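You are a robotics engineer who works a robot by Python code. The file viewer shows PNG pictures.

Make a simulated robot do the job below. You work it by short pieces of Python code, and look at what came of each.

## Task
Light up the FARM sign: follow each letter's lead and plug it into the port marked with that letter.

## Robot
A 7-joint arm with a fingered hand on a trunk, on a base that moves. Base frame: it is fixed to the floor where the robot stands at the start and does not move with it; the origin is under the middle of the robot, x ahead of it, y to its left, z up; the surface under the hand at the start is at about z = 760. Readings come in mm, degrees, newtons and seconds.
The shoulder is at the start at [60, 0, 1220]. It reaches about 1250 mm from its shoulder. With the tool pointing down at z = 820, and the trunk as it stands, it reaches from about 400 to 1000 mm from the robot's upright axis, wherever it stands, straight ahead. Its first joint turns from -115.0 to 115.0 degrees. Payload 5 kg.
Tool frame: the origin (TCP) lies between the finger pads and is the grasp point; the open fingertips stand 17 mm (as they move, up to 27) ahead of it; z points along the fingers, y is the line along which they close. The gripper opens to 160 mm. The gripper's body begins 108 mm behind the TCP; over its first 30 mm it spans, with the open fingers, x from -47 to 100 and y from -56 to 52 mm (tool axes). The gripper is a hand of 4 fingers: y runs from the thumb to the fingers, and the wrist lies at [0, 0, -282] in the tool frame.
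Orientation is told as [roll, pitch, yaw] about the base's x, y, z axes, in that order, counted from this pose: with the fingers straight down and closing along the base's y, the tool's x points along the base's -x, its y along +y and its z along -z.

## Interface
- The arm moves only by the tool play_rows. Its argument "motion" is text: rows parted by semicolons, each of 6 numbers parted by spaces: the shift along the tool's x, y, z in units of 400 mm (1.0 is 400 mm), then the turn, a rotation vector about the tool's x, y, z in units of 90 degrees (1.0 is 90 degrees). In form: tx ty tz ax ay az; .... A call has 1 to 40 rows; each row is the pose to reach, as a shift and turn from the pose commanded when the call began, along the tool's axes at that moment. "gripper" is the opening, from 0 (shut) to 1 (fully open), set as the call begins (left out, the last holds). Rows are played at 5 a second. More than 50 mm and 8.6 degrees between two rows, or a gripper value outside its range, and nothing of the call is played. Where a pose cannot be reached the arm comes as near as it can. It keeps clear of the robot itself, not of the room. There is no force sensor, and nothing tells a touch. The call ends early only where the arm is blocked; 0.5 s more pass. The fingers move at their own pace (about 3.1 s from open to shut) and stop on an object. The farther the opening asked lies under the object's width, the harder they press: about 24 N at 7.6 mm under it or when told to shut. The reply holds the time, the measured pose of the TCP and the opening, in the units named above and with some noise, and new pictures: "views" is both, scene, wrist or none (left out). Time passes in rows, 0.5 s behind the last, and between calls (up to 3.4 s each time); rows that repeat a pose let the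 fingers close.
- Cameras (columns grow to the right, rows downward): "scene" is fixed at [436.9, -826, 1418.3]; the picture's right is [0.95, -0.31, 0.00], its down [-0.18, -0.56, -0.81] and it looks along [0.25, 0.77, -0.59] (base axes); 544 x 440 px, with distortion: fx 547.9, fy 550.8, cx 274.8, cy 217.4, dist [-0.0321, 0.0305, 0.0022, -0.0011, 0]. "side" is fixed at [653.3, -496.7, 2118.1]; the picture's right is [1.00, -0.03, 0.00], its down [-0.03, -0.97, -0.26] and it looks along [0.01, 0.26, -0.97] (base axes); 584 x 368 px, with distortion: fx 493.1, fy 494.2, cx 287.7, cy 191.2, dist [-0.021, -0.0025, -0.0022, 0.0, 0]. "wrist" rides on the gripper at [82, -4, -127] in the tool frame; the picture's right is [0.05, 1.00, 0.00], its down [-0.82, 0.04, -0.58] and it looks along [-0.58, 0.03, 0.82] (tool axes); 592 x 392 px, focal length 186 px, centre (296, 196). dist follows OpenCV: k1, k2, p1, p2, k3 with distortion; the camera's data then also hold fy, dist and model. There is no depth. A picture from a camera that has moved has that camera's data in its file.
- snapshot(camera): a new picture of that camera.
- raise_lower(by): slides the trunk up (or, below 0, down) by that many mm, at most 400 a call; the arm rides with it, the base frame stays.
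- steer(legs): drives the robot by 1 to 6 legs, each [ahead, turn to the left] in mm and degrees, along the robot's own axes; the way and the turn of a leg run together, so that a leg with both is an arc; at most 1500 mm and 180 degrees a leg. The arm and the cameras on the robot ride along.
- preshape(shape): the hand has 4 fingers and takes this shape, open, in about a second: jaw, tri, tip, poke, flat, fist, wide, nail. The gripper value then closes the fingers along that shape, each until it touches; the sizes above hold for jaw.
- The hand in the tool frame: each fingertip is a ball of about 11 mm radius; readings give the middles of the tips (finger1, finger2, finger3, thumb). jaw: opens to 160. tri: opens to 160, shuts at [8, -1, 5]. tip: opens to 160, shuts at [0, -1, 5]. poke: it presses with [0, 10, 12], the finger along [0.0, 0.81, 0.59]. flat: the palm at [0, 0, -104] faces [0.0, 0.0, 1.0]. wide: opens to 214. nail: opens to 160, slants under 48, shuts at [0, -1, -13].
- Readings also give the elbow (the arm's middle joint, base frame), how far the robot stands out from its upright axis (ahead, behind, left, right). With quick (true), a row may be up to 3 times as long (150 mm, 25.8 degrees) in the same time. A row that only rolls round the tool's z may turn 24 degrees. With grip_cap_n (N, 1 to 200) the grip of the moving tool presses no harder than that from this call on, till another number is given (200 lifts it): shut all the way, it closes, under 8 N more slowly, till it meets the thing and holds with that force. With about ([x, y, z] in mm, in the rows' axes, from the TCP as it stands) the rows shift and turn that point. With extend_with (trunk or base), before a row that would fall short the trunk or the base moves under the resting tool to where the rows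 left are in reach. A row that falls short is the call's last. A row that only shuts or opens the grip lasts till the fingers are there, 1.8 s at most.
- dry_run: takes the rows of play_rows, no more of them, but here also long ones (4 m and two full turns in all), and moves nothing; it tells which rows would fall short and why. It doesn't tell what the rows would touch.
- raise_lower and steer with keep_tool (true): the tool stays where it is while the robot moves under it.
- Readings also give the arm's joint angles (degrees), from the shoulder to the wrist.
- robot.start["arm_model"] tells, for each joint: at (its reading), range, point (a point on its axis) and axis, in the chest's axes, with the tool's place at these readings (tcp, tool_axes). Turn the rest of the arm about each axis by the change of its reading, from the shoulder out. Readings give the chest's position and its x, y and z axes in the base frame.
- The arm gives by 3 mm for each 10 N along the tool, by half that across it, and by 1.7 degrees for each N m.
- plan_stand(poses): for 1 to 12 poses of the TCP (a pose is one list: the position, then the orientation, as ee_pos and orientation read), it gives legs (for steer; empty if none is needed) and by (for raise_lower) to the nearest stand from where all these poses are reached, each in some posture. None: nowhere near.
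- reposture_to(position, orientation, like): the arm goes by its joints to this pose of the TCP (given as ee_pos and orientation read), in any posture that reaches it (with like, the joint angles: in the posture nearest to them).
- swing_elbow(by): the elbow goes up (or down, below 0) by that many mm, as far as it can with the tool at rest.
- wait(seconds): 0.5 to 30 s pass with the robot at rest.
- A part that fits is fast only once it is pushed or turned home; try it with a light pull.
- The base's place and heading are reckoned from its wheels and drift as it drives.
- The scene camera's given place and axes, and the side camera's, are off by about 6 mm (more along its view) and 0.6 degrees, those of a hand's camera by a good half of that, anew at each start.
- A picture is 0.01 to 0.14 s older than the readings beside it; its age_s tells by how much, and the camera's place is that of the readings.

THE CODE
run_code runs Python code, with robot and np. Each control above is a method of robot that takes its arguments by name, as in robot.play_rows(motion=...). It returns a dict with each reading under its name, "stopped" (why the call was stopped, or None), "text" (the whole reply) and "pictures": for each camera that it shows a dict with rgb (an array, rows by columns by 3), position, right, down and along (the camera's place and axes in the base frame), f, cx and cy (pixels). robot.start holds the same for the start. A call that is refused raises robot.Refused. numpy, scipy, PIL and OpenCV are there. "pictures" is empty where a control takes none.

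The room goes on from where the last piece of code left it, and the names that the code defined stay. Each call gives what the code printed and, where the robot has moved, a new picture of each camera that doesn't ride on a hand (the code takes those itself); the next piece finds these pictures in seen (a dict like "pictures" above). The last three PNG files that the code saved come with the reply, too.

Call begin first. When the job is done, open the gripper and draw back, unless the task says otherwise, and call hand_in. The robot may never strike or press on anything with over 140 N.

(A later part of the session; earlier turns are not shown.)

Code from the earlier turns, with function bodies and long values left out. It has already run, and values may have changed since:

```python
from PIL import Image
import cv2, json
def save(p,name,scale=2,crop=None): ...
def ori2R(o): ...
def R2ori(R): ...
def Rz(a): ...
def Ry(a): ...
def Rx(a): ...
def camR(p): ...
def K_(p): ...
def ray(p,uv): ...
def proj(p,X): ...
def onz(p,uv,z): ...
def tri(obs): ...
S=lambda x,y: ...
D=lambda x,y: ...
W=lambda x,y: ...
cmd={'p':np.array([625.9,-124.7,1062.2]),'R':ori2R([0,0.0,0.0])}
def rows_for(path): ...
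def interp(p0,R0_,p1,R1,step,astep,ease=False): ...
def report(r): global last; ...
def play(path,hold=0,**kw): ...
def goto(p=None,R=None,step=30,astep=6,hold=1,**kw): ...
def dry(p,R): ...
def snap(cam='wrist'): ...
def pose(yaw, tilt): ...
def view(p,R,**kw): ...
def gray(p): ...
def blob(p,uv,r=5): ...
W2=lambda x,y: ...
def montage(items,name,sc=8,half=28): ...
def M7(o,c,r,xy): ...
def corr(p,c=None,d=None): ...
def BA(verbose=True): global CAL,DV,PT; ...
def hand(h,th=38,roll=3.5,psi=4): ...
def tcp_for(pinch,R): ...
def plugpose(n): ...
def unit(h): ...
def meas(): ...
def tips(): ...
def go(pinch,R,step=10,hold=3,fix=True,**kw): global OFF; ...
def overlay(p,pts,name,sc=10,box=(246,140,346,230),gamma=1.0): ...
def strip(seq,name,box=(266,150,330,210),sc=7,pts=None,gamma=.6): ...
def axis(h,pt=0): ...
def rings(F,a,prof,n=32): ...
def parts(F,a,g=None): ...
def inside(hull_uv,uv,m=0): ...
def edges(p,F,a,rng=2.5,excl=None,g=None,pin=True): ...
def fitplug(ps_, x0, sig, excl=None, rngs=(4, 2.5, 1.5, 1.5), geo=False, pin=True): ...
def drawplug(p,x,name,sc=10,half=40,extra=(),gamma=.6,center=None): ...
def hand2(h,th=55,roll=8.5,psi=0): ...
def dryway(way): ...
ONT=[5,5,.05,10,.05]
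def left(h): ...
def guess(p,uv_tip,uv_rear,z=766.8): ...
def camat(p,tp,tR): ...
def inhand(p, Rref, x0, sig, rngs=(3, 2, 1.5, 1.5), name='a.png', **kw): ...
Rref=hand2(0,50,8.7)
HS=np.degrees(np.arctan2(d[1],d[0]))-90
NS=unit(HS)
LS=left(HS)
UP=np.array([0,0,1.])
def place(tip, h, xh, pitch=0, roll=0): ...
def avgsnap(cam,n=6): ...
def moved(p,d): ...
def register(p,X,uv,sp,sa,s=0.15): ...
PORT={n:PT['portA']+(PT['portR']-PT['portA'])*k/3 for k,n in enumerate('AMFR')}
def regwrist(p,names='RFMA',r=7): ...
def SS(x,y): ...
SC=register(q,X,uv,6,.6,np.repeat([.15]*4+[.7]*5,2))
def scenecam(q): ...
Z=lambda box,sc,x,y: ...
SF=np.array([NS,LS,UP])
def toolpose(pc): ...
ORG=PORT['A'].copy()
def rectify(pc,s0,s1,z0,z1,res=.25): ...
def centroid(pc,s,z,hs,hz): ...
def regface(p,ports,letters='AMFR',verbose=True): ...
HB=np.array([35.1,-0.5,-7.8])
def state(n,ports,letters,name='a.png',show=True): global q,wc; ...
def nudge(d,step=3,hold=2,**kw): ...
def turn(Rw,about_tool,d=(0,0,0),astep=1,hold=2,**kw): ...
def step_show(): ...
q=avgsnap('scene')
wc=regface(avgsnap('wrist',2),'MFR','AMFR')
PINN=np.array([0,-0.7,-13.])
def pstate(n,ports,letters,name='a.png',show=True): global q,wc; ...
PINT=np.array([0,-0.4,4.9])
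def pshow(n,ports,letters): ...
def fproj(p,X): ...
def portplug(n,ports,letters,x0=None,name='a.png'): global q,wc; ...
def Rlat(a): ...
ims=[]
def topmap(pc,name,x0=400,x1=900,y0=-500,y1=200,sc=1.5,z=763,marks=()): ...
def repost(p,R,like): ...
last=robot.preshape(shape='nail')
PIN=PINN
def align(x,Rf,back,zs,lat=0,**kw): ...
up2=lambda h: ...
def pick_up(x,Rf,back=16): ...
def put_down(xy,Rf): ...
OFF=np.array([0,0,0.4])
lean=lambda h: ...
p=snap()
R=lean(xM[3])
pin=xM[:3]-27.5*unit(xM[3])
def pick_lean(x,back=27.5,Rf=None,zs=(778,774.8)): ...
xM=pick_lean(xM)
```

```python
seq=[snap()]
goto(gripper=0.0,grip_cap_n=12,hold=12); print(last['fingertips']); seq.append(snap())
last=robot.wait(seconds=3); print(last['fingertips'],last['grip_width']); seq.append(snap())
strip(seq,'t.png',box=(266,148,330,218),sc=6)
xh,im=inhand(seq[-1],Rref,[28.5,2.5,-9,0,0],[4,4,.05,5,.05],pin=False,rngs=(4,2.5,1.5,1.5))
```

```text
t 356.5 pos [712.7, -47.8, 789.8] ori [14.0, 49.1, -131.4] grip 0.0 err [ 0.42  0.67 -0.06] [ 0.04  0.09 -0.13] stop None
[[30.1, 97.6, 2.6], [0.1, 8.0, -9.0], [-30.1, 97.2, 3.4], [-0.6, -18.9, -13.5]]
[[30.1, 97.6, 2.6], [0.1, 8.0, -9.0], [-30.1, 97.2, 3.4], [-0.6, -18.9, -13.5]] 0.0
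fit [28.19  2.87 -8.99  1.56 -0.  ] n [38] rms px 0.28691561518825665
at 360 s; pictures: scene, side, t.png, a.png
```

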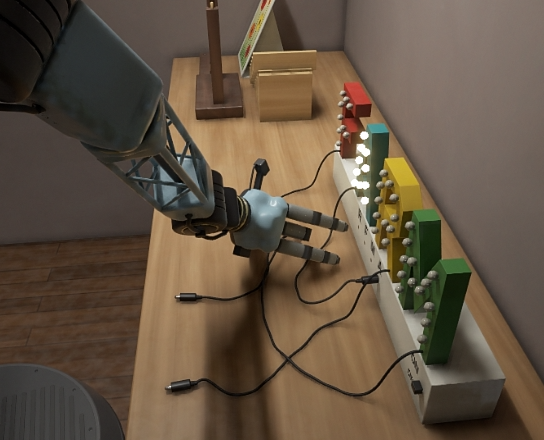

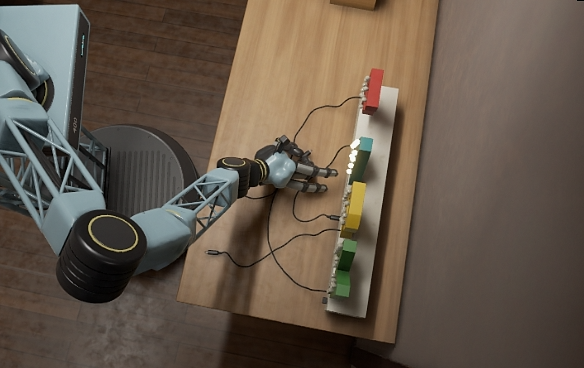

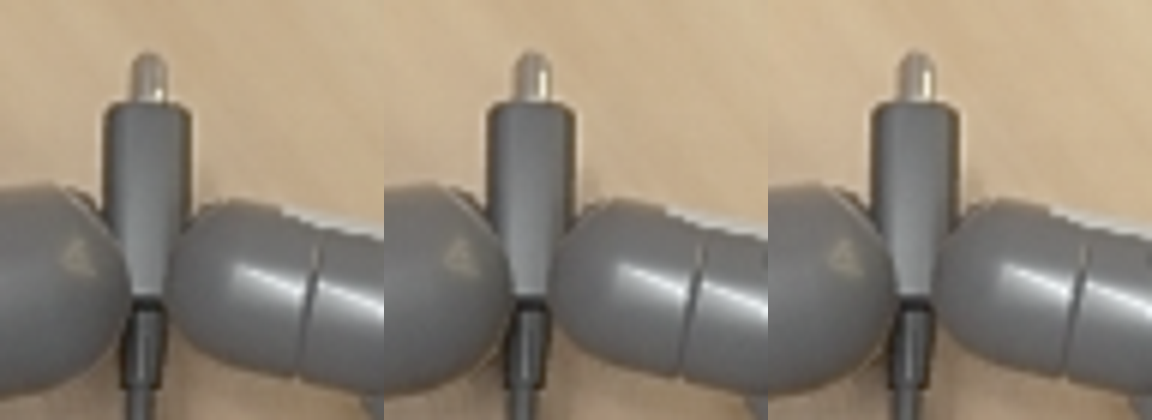

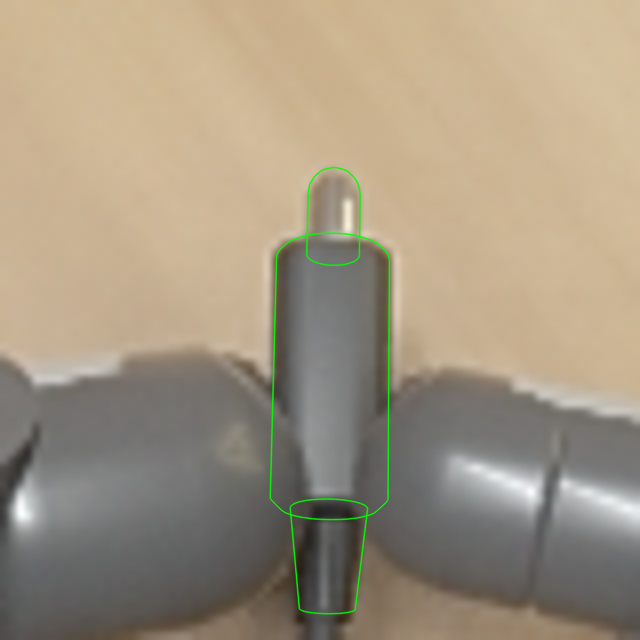

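```python
def facemap(pc,name,depth=3,s0=260,s1=-140,z0=-45,z1=150,sc=3):
    s=np.arange(s0,s1,-1/sc); z=np.arange(z1,z0,-1/sc); Sg,Zg=np.meshgrid(s,z)
    uv=fproj(pc,ORG+depth*NS+Sg.reshape(-1,1)*LS+Zg.reshape(-1,1)*UP).astype(np.float32)
    im=cv2.remap(np.asarray(pc['rgb']).astype(np.uint8),uv[:,0].reshape(Sg.shape),uv[:,1].reshape(Sg.shape),cv2.INTER_CUBIC)
    for a_ in range(-125,s0,25):
        for b_ in range(-25,z1,25):
            c=(int((s0-a_)*sc),int((z1-b_)*sc)); cv2.drawMarker(im,c,(255,0,0),cv2.MARKER_CROSS,6,1)
            if a_%50==0 and b_%50==0: cv2.putText(im,f'{a_},{b_}',(c[0]+3,c[1]-3),0,.4,(255,0,0),1,cv2.LINE_AA)
    Image.fromarray(im).save(name)
facemap(wc,'c.png')
pin=cmd['p']+cmd['R']@PIN; pin[2]=830; goto(tcp_for(pin,cmd['R']),step=8,hold=0)
pn,Rn=place(PORT['M']-80*NS+40*LS+25*UP,HS-3,xh); go(pn,Rn,step=12,hold=0,fix=False)
pn,Rn=place(PORT['M']-40*NS+12*UP,HS-3,xh,roll=8); go(pn,Rn,step=8,fix=False); print(last['fingertips'],last['joint angles'])
def look(n,ports,letters,xh,name='a.png'):
    global wc,q,BX
    wc=regface(avgsnap('wrist',3),ports,letters); q=scenecam(avgsnap('scene',5))
    tp,tR=toolpose(wc); Q=tR@Rref.T; org=tp+tR@PIN; B=org+Q@(xh[:3]+6.8*axis(*xh[3:]))
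    u=proj(SC,B)[0].astype(int); w=fproj(wc,B)[0].astype(int); BX=((w[0]-18,w[1]-14),(u[0]-22,u[1]-14))
    overlay(wc,fproj(wc,[B]),name,sc=14,box=(*BX[0],BX[0][0]+36,BX[0][1]+40),gamma=.8); i1=np.array(Image.open(name))
    overlay(q,[],name,sc=20,box=(*BX[1],BX[1][0]+34,BX[1][1]+28),gamma=.8); i2=np.array(Image.open(name))
    print('pred ball',SF@(B-PORT[n]),'scene zoom xy',(proj(SC,B)[0]+.5-BX[1])*20+[504,0])
    Image.fromarray(np.hstack([i1,i2])).save(name)
look('M','MFR','AMF',xh); save(wc,'b.png',2)
```

```text
t 360.7 pos [712.3, -49.4, 823.3] ori [14.0, 49.0, -131.4] grip 0.0 err [ 0.02 -0.93  1.44] [-0.04  0.16 -0.13] stop None
t 363.2 pos [714.7, -126.3, 826.9] ori [13.1, 49.1, 173.6] grip 0.0 err [ 0.06  0.47 -0.29] [0.2  0.1  0.22] stop None
  pinch err [ 0.06  0.47 -0.69] OFF [0.  0.  0.4]
t 365.5 pos [745.3, -175.2, 813.9] ori [24.9, 47.5, -177.6] grip 0.0 err [-0.14 -1.11 -0.88] [ 0.15 -0.09  0.19] stop None
  pinch err [-0.14 -1.11 -1.28] OFF [0.  0.  0.4]
[[30.0, 97.1, 3.3], [0.1, 8.0, -9.0], [-30.1, 96.9, 3.7], [0.6, -19.2, -12.7]] [41.3, 68.6, 37.1, 121.1, 25.3, -65.9, 31.6]
 reg [-0.06  0.07  0.4   0.05 -0.11  0.01] maxres px 0.33
pred ball [-41.62   0.34  11.15] scene zoom xy [968.69 300.05]
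at 366 s; pictures: scene, side, c.png, a.png, b.png
```

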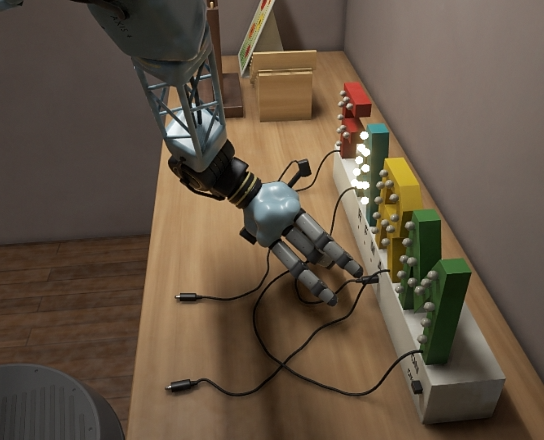

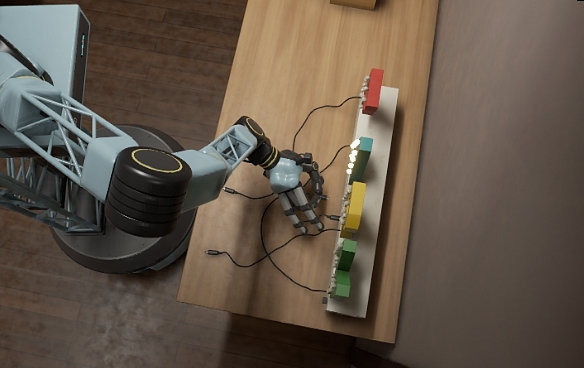

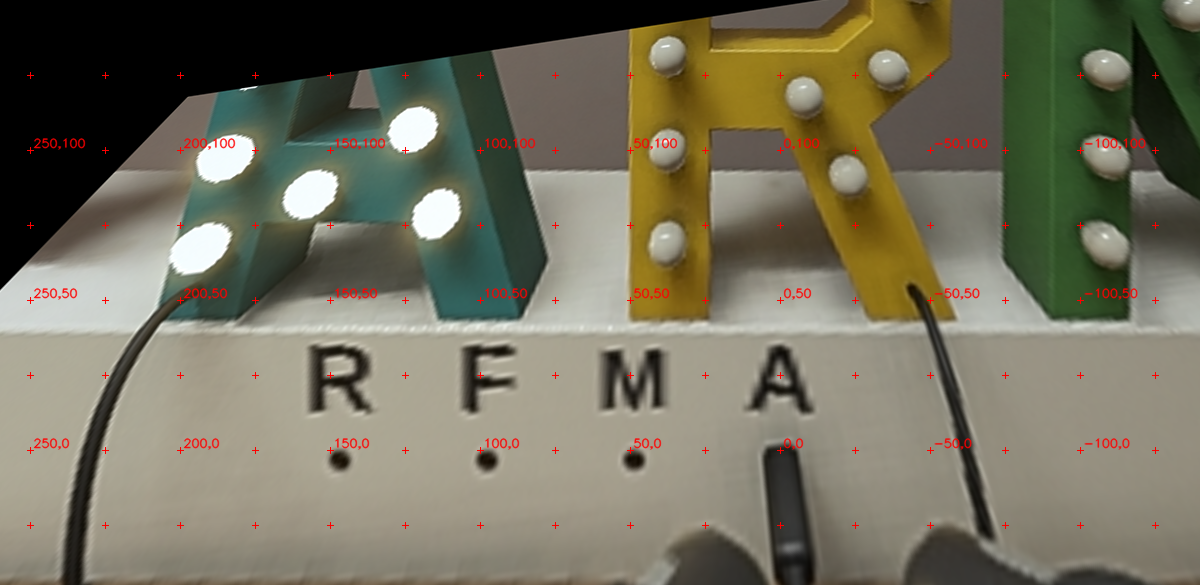

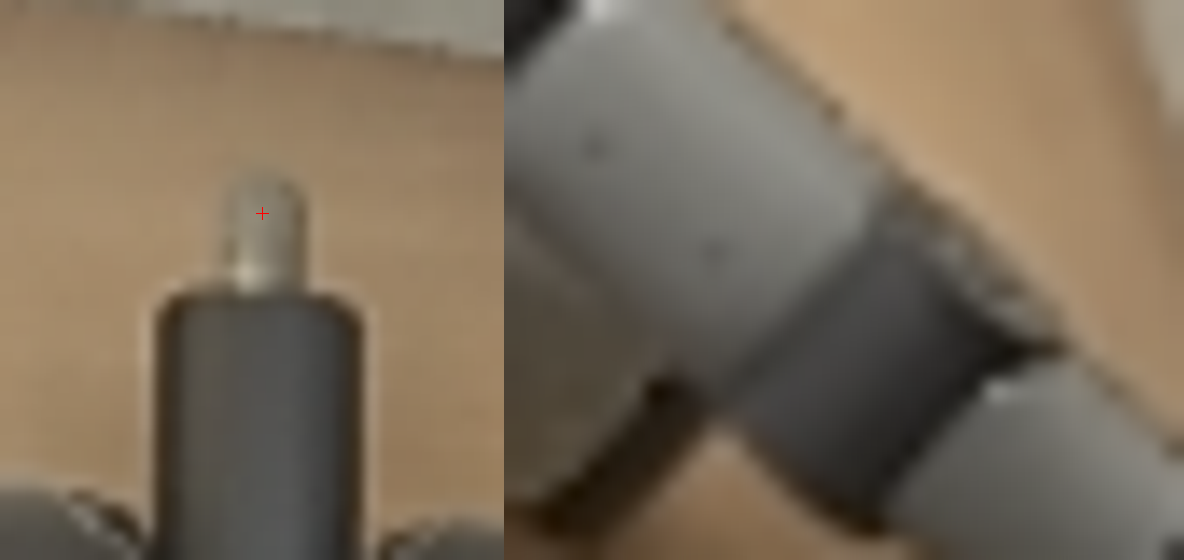

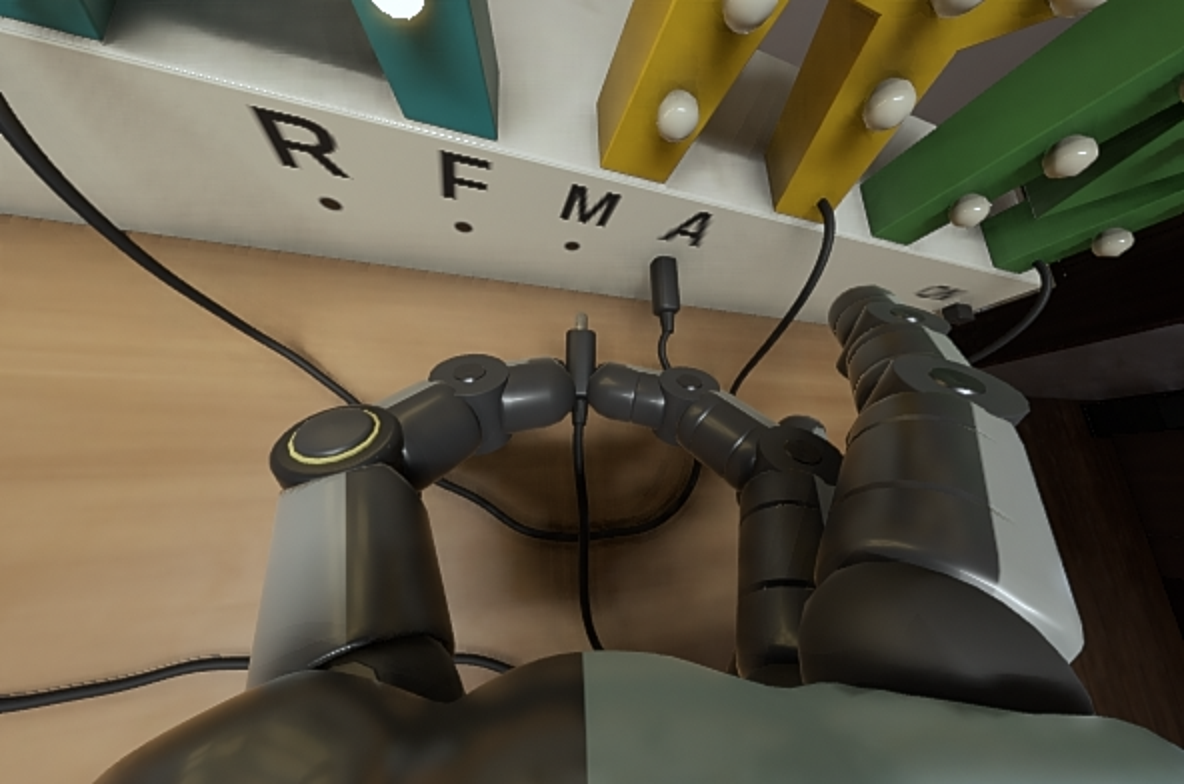

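```python
pn,Rn=place(PORT['M']-40*NS+30*UP,HS-3,xh,roll=-4); go(pn,Rn,step=6,fix=False)
look('M','MFR','AMF',xh)
```

```text
t 366.8 pos [745.4, -174.1, 831.5] ori [7.1, 49.7, 168.5] grip 0.0 err [ 0.01  0.19 -0.38] [ 0.1  -0.06 -0.32] stop None
  pinch err [ 0.01  0.19 -0.78] OFF [0.  0.  0.4]
 reg [ 0.12 -0.52  0.4   0.06 -0.09  0.02] maxres px 0.37
pred ball [-41.18   0.23  29.56] scene zoom xy [968.84 294.71]
at 367 s; pictures: scene, side, a.png
```

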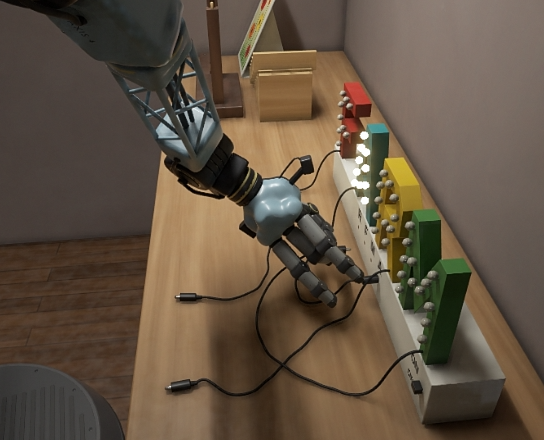

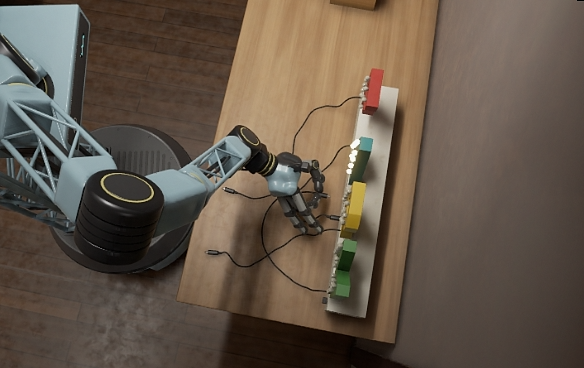

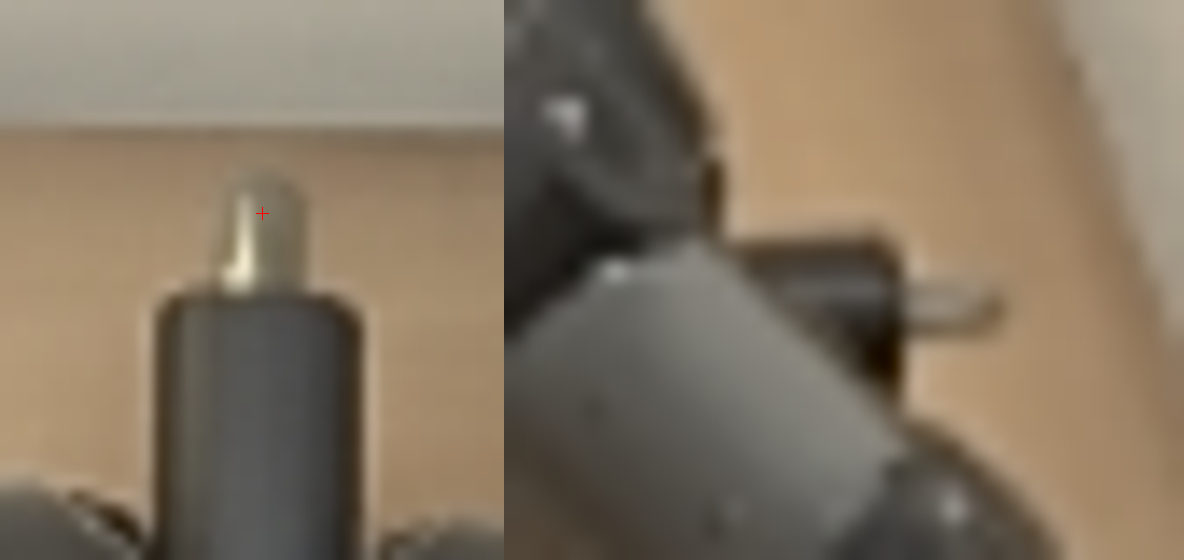

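```python
def setHB(w,s):
    global HB
    B,res=tri([(wc,Z(BX[0],14,*w)),(SC,Z(BX[1],20,s[0]-504,s[1]))]); tp,tR=toolpose(wc); HB=(tR@Rref.T).T@(B-tp-tR@PINN); print('HB',HB,res,'model',xh[:3]+6.8*axis(*xh[3:]))
def place2(ball,h,roll,pitch=0):
    Q=Rz(h)@Ry(-pitch)@Rx(-roll)@Rz(-xh[3]); return ball-Q@HB,Q@Rref
setHB((263,212),(973,307))
pn,Rn=place2(PORT['M']-38*NS+25*UP,HS-3.5,20); go(pn,Rn,step=6,fix=False,hold=0)
pn,Rn=place2(PORT['M']-16*NS+12*UP,HS-3.5,20); go(pn,Rn,step=5,fix=False,hold=0)
pn,Rn=place2(PORT['M']-13*NS,HS-3.5,20); go(pn,Rn,step=4,fix=False)
e=state('M','MF','AMF',show=False)
nudge(np.array([-7,0,0])-e,step=3,hold=3); e=state('M','F','AMF'); save(wc,'b.png',2)
```

```text
HB [ 35.5    2.8  -10.14] [array([0. , 0.1]), array([ 0.1, -0. ])] model [34.99  3.05 -8.99]
t 368.3 pos [749.9, -173.9, 828.6] ori [41.0, 42.6, -167.0] grip 0.0 err [ 0.07 -0.04 -1.  ] [-0.18  0.04 -0.15] stop None
  pinch err [ 0.07 -0.04 -1.4 ] OFF [0.  0.  0.4]
t 369.8 pos [771.8, -179.3, 816.6] ori [40.8, 42.6, -167.0] grip 0.0 err [ 0.46 -0.84 -0.  ] [-0.04  0.08 -0.01] stop None
  pinch err [ 0.46 -0.84 -0.4 ] OFF [0.  0.  0.4]
t 371.3 pos [774.0, -179.6, 804.0] ori [40.8, 42.6, -167.0] grip 0.0 err [-0.27 -0.52 -0.6 ] [-0.04  0.08 -0.01] stop None
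  pinch err [-0.27 -0.52 -1.  ] OFF [0.  0.  0.4]
 reg [-0.45 -0.81 -0.48  0.17 -0.25  0.04] maxres px 0.98
 ball rel port [-11.44   0.11  -0.52] finger1 [-22.93 -78.96  68.85]
t 372.4 pos [778.3, -180.6, 805.2] ori [40.8, 42.6, -167.0] grip 0.0 err [-0.3  -0.47  0.07] [-0.04  0.08 -0.01] stop None
 reg [ 0.2   0.71  0.54  0.12 -0.4   0.06] maxres px 0.56
 ball rel port [-6.82  0.43  0.39] finger1 [-18.45 -78.69  69.7 ]
 boxes (np.int64(342), np.int64(241)) (np.int64(268), np.int64(138))
at 372 s; pictures: scene, side, a.png, b.png
```

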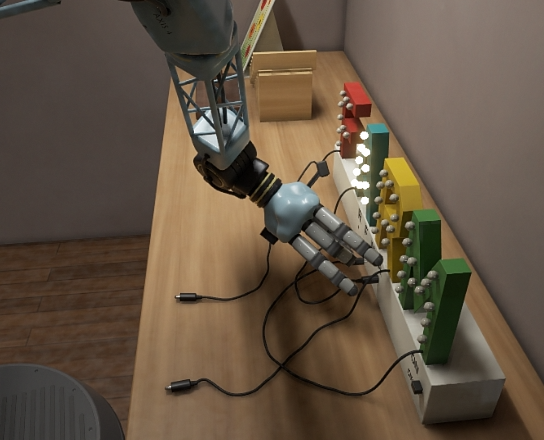

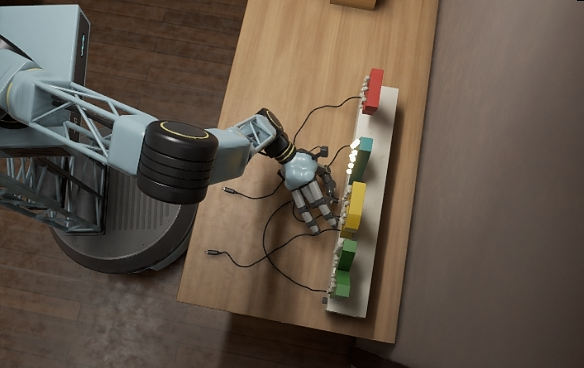

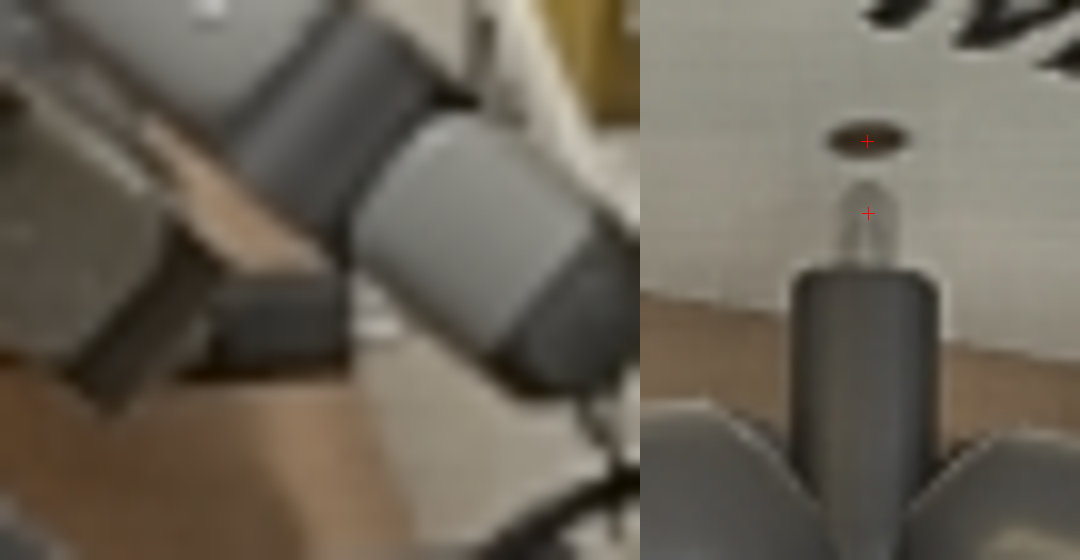

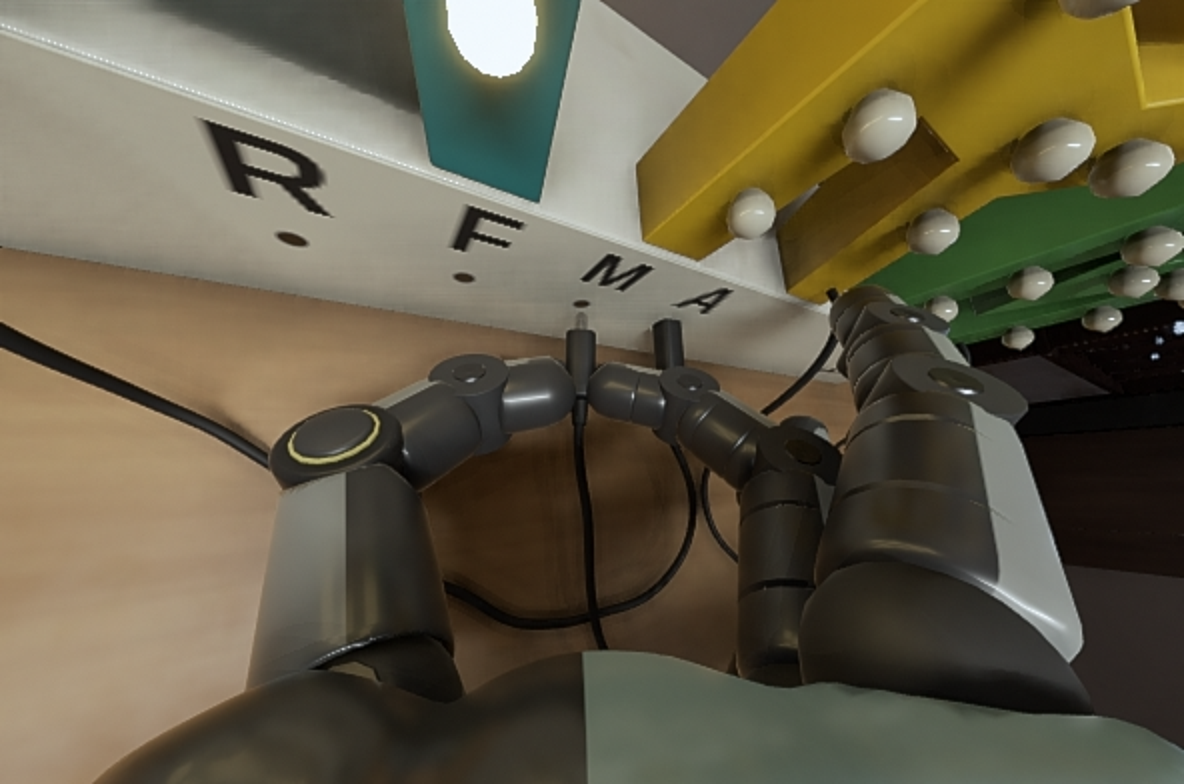

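```python
def sshow(n,ports,letters):
    e=state(n,ports,letters); ims.append(np.array(Image.open('a.png'))[:,640:]); return e
ims=[]
nudge([4.3,-.2,-.2],step=1.5,gripper=0,grip_cap_n=200,hold=4); e=sshow('M','FR','AMF')
nudge([3.5,0,0],step=1.2); e=sshow('M','FR','AMF')
nudge([3,0,0],step=1); e=sshow('M','FR','AMF')
Image.fromarray(np.hstack(ims)).save('a.png')
```

```text
t 373.9 pos [783.3, -181.6, 804.5] ori [40.8, 42.6, -167.0] grip 0.0 err [ 0.54 -0.38 -0.43] [-0.04  0.08 -0.01] stop None
 reg [-0.55  0.93  0.27  0.02 -0.21 -0.07] maxres px 0.87
 ball rel port [-2.52 -0.07 -0.16] finger1 [-14.42 -76.87  66.95]
 boxes (np.int64(342), np.int64(241)) (np.int64(268), np.int64(138))
t 375.4 pos [785.3, -180.9, 804.7] ori [40.8, 42.6, -167.0] grip 0.0 err [-0.88  1.05 -0.23] [-0.04  0.08 -0.01] stop None
 reg [ 0.02 -0.13 -0.41  0.04 -0.3  -0.02] maxres px 0.83
 ball rel port [-0.43  0.51 -0.53] finger1 [-12.32 -76.38  66.46]
 boxes (np.int64(342), np.int64(241)) (np.int64(268), np.int64(138))
t 376.5 pos [786.3, -180.6, 804.4] ori [40.8, 42.5, -167.2] grip 0.0 err [-2.82  1.98 -0.53] [-0.06  0.17 -0.21] stop None
 reg [ 0.37  1.43 -0.38  0.05 -0.29  0.01] maxres px 0.84
 ball rel port [ 0.85  0.44 -0.51] finger1 [-11.02 -76.4   66.54]
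 boxes (np.int64(342), np.int64(241)) (np.int64(268), np.int64(138))
at 377 s; pictures: scene, side, a.png
```

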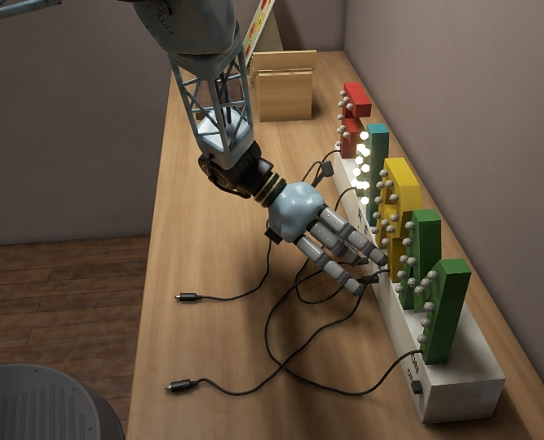

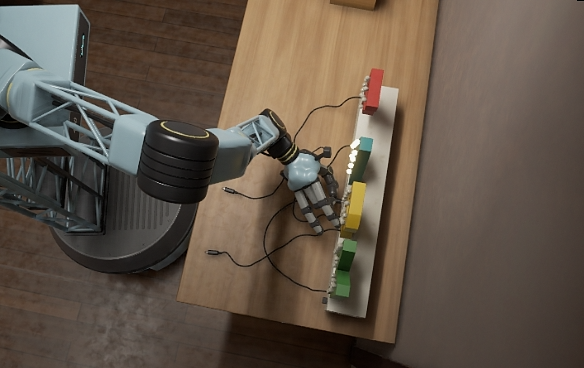

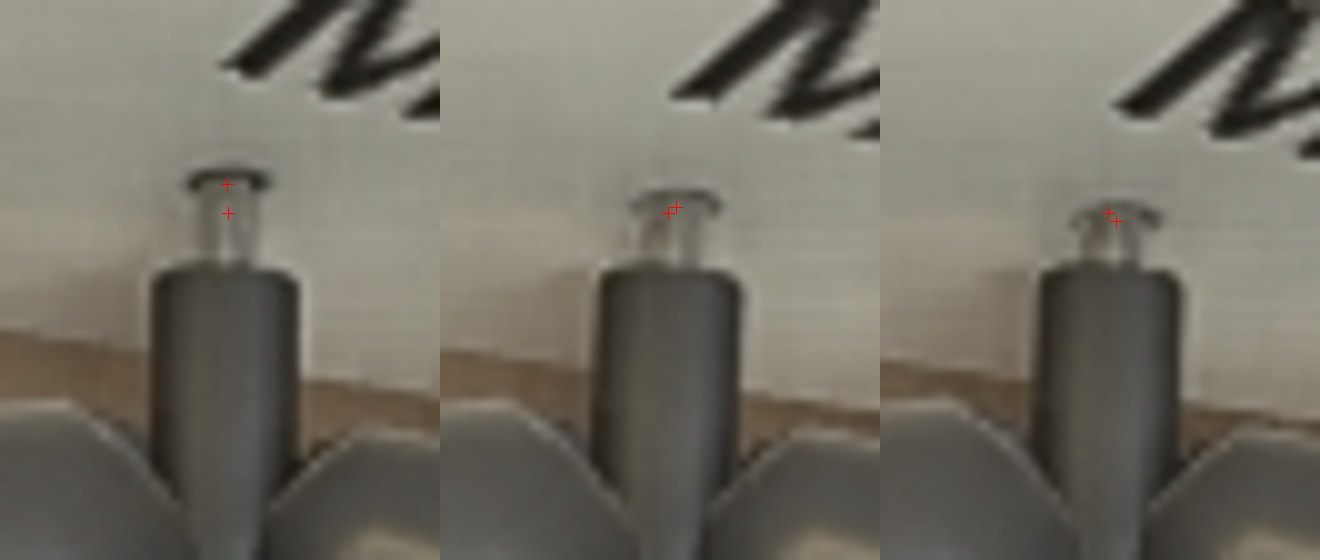

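```python
ims=[]
nudge([2,-0.3,0.2],step=1); e=sshow('M','FR','AMF')
if e[0]<2.3: nudge([1.5,0,0],step=1); e=sshow('M','FR','AMF')
Image.fromarray(np.hstack(ims)).save('a.png')
```

```text
t 377.6 pos [786.1, -181.3, 804.6] ori [40.7, 42.5, -167.2] grip 0.0 err [-4.91  1.99 -0.53] [ 0.01  0.19 -0.14] stop None
 reg [-0.   -0.38  0.96 -0.01 -0.32  0.01] maxres px 0.75
 ball rel port [ 1.67  0.44 -0.41] finger1 [-10.23 -76.38  66.68]
 boxes (np.int64(342), np.int64(241)) (np.int64(268), np.int64(138))
t 378.5 pos [787.9, -182.5, 805.2] ori [40.7, 42.3, -167.3] grip 0.0 err [-4.58  1.1   0.07] [-0.03  0.38 -0.24] stop None
 reg [ 0.42  1.94  0.21  0.09 -0.39  0.01] maxres px 0.76
 ball rel port [ 2.28  0.47 -0.05] finger1 [ -9.48 -76.47  66.91]
 boxes (np.int64(342), np.int64(241)) (np.int64(268), np.int64(138))
at 379 s; pictures: scene, side, a.png
```

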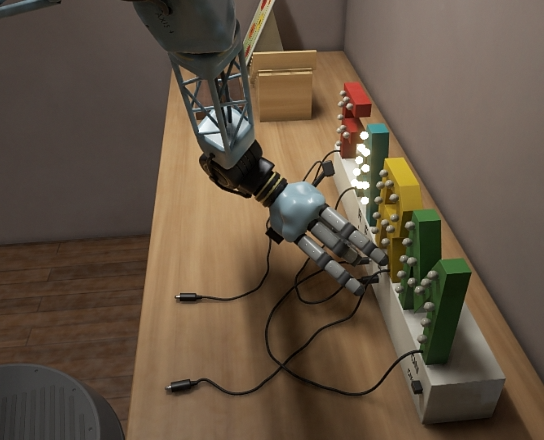

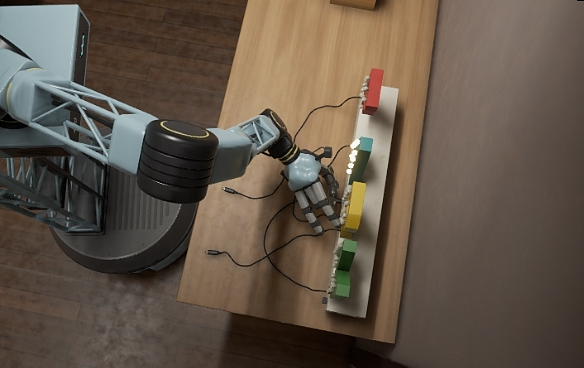

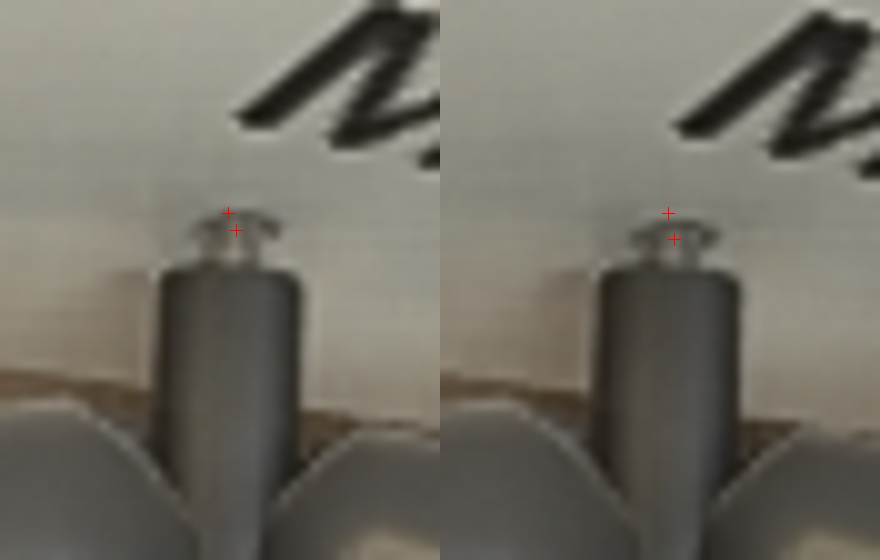

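```python
def unload():
    e=SF@(meas()[0]-cmd['p']); print('load',e); nudge(e*[1,.7,.7],step=2,hold=2)
def release_back():
    goto(gripper=0.12,hold=6); nudge([-10,4,28],step=6,hold=0); nudge([-55,0,25],step=12,hold=3)
nudge([-5,0.3,0],step=2); release_back()
xp=portplug('M','FR','AMFR',[*(PORT['M']-4.5*NS),HS-2,0]); save(wc,'b.png',2)
```

```text
t 380.0 pos [787.5, -182.4, 805.5] ori [40.8, 42.7, -167.1] grip 0.0 err [-0.15 -0.14  0.37] [-0.01 -0.02 -0.11] stop None
t 382.1 pos [787.7, -182.5, 805.3] ori [40.8, 42.7, -167.1] grip 20.0 err [ 0.05 -0.24  0.17] [-0.01 -0.02 -0.11] stop None
t 383.5 pos [779.3, -175.2, 833.2] ori [40.8, 42.7, -167.1] grip 20.0 err [0.59 1.06 0.07] [-0.01 -0.02 -0.11] stop None
t 385.4 pos [724.9, -163.4, 857.6] ori [40.8, 42.7, -167.1] grip 20.0 err [-0.02  1.37 -0.53] [-0.01 -0.02 -0.11] stop None
 reg [-0.63 -0.14 -0.1   0.13 -0.13  0.  ] maxres px 0.56
fit [ 808.54 -184.46  801.61  -12.95    2.46] n [50, 32] rms px 0.31469910612746366
 front [-4.17  0.34 -0.14] rear [-30.95   0.76  -1.29] ball [2.62 0.24 0.15] yaw -0.8871620323954144 pitch 2.4551519267233366
at 385 s; pictures: scene, side, a.png, b.png
```

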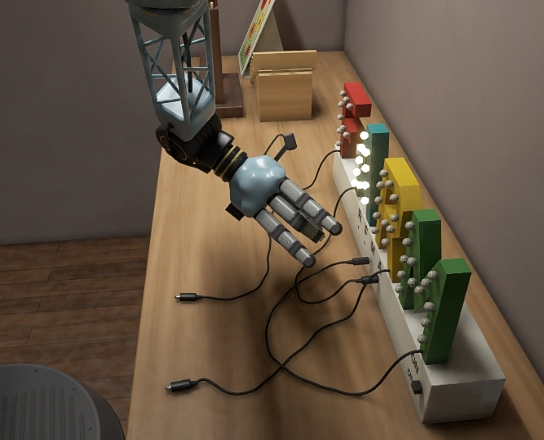

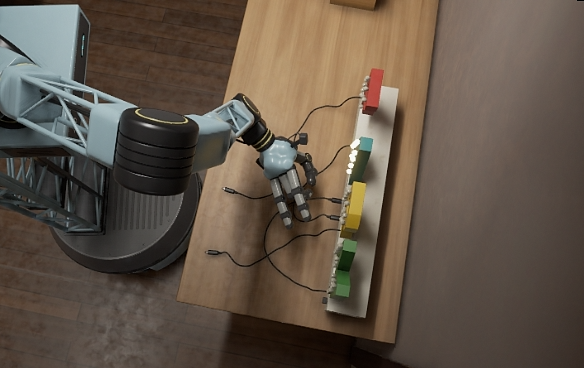

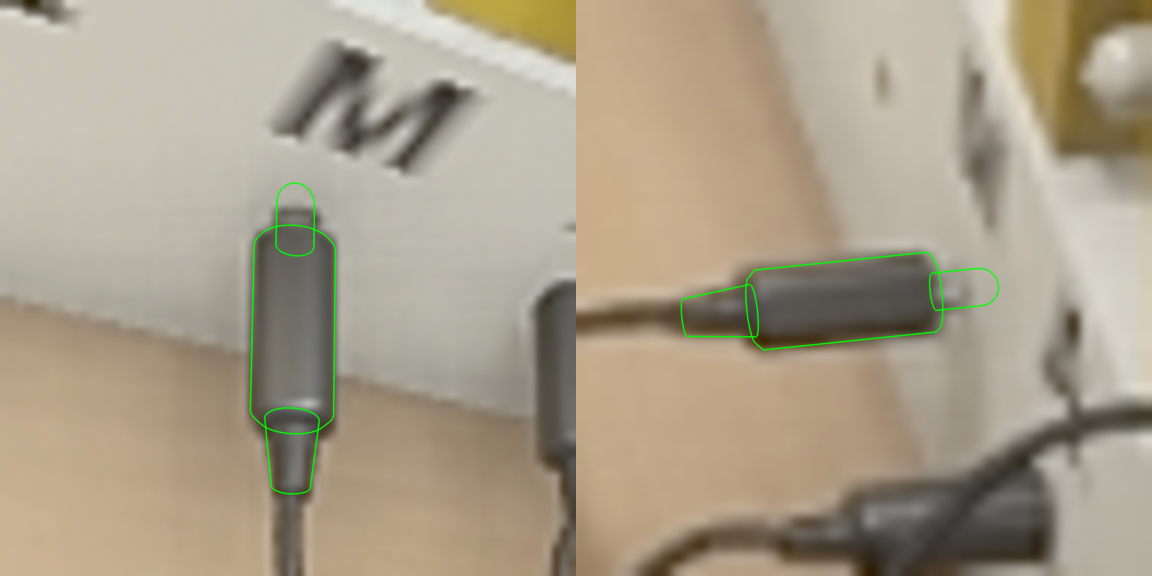

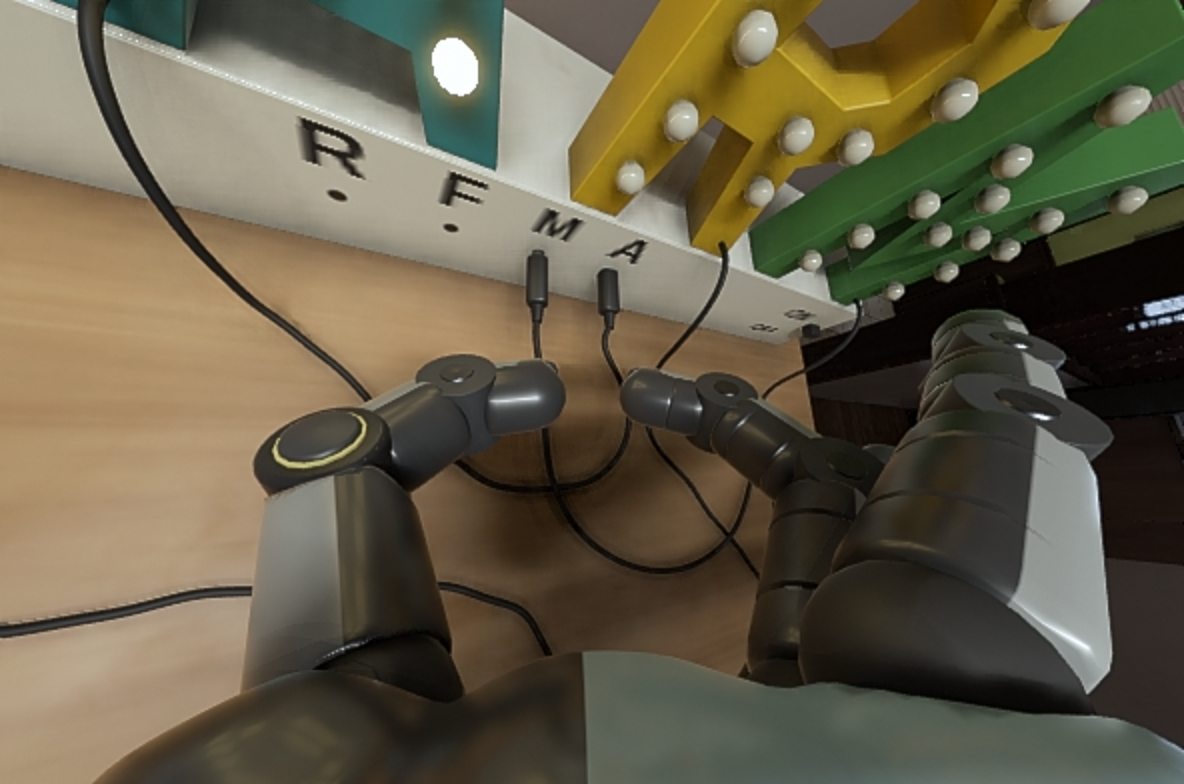

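```python
def tip_approach(n,xp,ports,letters,th=67,roll=27,yaw=-3,back=20.7):
    global PIN,ims,e
    PIN=PINT; RP=hand2(HS+yaw,th,roll); ims=[]
    tgt=SF@(xp[:3]-back*axis(*xp[3:5])-PORT[n]); print('target',tgt)
    upv=np.array([0,np.sin(np.radians(roll)),np.cos(np.radians(roll))])
    nudge([-10,0,0],step=8,hold=0)
    r=robot.preshape(shape='tip'); goto(gripper=0.125,hold=14)
    go(PORT[n]+SF.T@(tgt+[-30,0,0]+42*upv),RP,step=8,hold=0,fix=False)
    go(PORT[n]+SF.T@(tgt+[-6,0,0]+16*upv),RP,step=6,fix=False); print(last['joint angles'])
    e=pstate(n,ports,letters,show=False)
    nudge(tgt-e,step=4,hold=3); e=pshow(n,ports,letters)
    if np.abs(tgt-e).max()>.7: ims=[]; nudge(tgt-e,step=4); e=pshow(n,ports,letters)
    Image.fromarray(np.vstack(ims)).save('a.png'); save(wc,'b.png',2)
tip_approach('M',xp,'FR','AMF')
```

```text
target [-24.85   0.66  -1.03]
t 386.3 pos [715.3, -162.2, 858.9] ori [40.8, 42.7, -167.1] grip 20.0 err [0.16 0.48 0.77] [-0.01 -0.02 -0.11] stop None
t 393.1 pos [715.1, -162.1, 858.9] ori [40.8, 42.7, -167.1] grip 20.4 err [-0.04  0.58  0.77] [-0.01 -0.02 -0.11] stop None
t 394.9 pos [758.4, -152.5, 838.9] ori [52.4, 55.0, -148.3] grip 20.4 err [-0.41  0.74 -0.73] [ 0.    0.12 -0.07] stop None
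  pinch err [-0.41  0.74 -1.13] OFF [0.  0.  0.4]
t 396.8 pos [780.3, -170.7, 816.9] ori [52.5, 55.1, -148.3] grip 20.4 err [ 0.49 -0.9   0.44] [ 0.01  0.01 -0.15] stop None
  pinch err [ 0.49 -0.9   0.04] OFF [0.  0.  0.4]
[33.8, 73.4, 28.2, 117.3, 10.1, -80.8, 34.2]
 reg [-0.19  1.44 -0.36  0.08 -0.09 -0.03] maxres px 0.93
 pinch rel port [-28.71   7.77  12.71] finger1 [-39.32 -87.3  100.  ]
t 398.3 pos [781.8, -176.9, 802.8] ori [52.5, 55.0, -148.2] grip 20.4 err [-0.3   0.66  0.08] [-0.05  0.09 -0.05] stop None
 reg [-1.02  0.55 -0.19  0.07 -0.04  0.07] maxres px 0.86
 pinch rel port [-25.21   1.24  -0.79] finger1 [-35.75 -93.87  86.46]
at 398 s; pictures: scene, side, a.png, b.png
```

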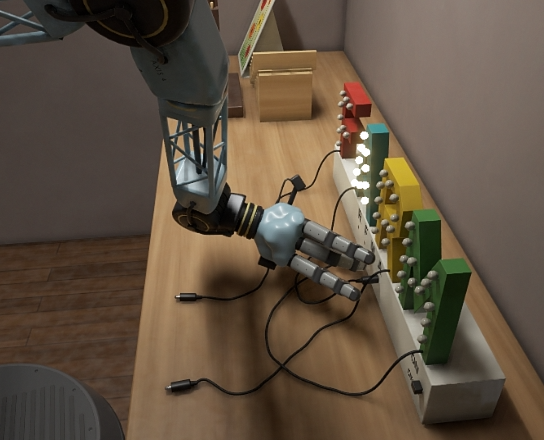

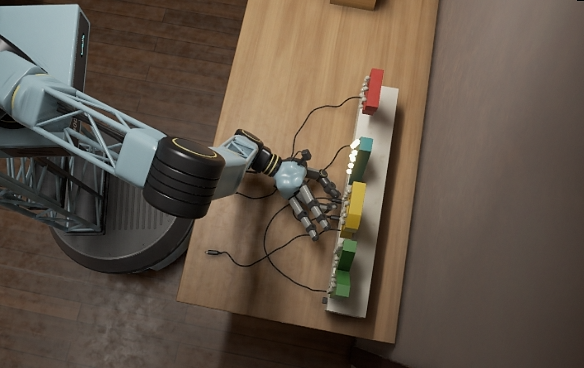

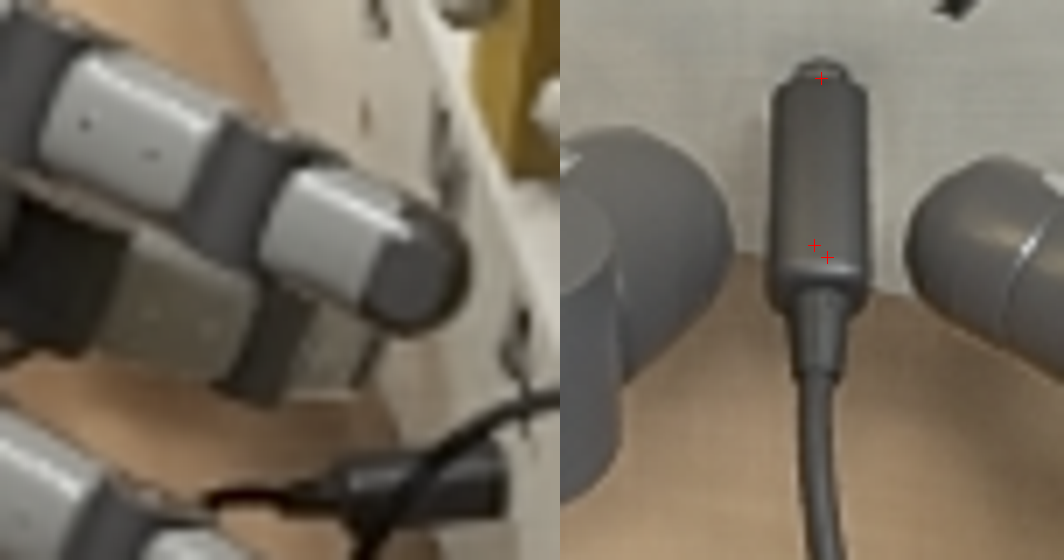

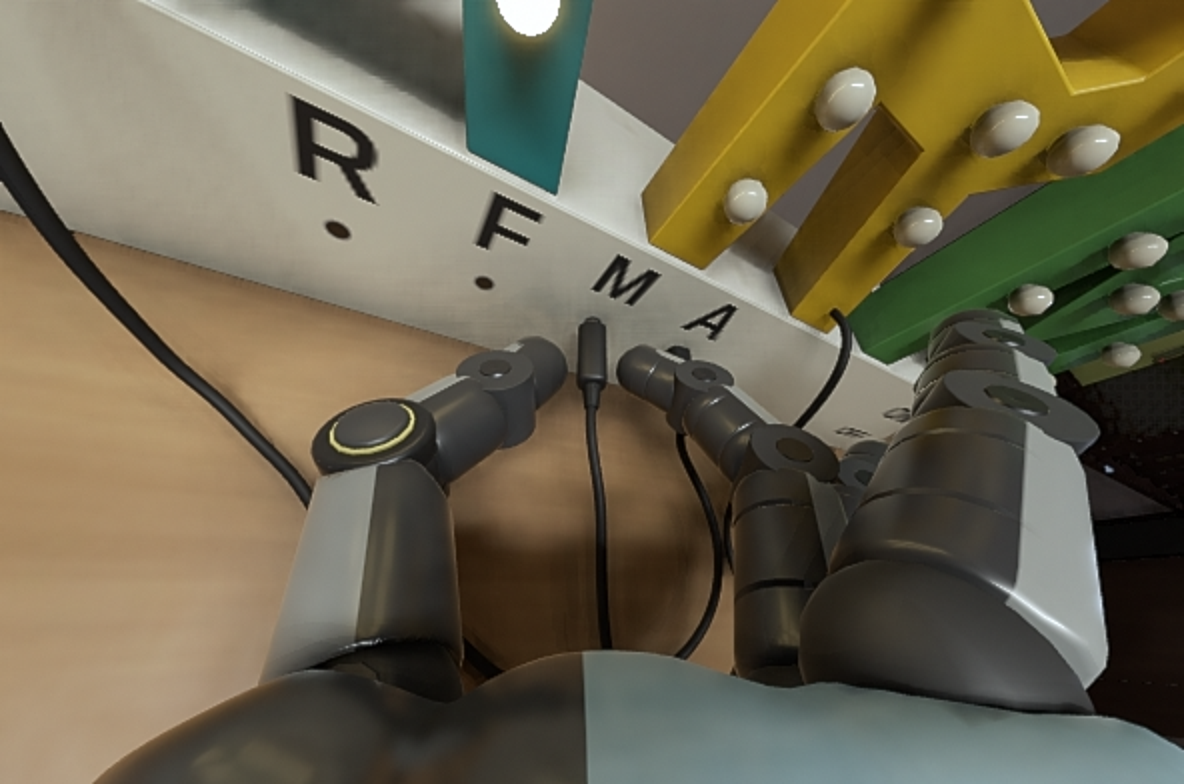

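```python
def pw_show(n,ports,letters):
    e=pstate(n,ports,letters); ims.append(np.array(Image.open('a.png'))[:400,640:-40]); return e
ims=[]
goto(gripper=0,hold=7); print(last['fingertips']); e=pw_show('M','FR','AMF')
nudge([4.5,-0.3,0.4],step=1.1); e=pw_show('M','FR','AMF')
nudge([3,0,0],step=1); e=pw_show('M','FR','AMF')
Image.fromarray(np.hstack(ims)).save('a.png')
```

```text
t 400.5 pos [782.2, -177.2, 802.8] ori [52.6, 55.1, -148.2] grip 6.1 err [0.1  0.36 0.08] [-0.04 -0.02 -0.13] stop None
[[30.1, 99.0, 3.0], [-0.2, 13.0, 5.6], [-29.6, 102.7, 2.4], [0.8, -16.0, 4.1]]
 reg [-1.01  0.42 -0.16  0.09 -0.03  0.08] maxres px 0.76
 pinch rel port [-24.76   0.98  -0.75] finger1 [-18.93 -75.19  69.64]
t 402.0 pos [782.9, -178.0, 803.3] ori [52.4, 55.0, -148.4] grip 6.2 err [-3.54  0.79  0.18] [ 0.    0.12 -0.17] stop None
 reg [ 0.28  0.04  0.67  0.1  -0.17  0.02] maxres px 0.76
 pinch rel port [-24.11   0.73  -0.97] finger1 [-18.28 -75.47  69.39]
t 403.1 pos [785.3, -179.5, 803.4] ori [52.3, 55.0, -148.5] grip 6.4 err [-4.08 -0.08  0.28] [ 0.05  0.15 -0.19] stop None
 reg [ 0.54 -0.24 -0.16  0.06 -0.14 -0.02] maxres px 0.82
 pinch rel port [-23.24   0.97  -0.94] finger1 [-17.36 -75.24  69.4 ]
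at 403 s; pictures: scene, side, a.png
```

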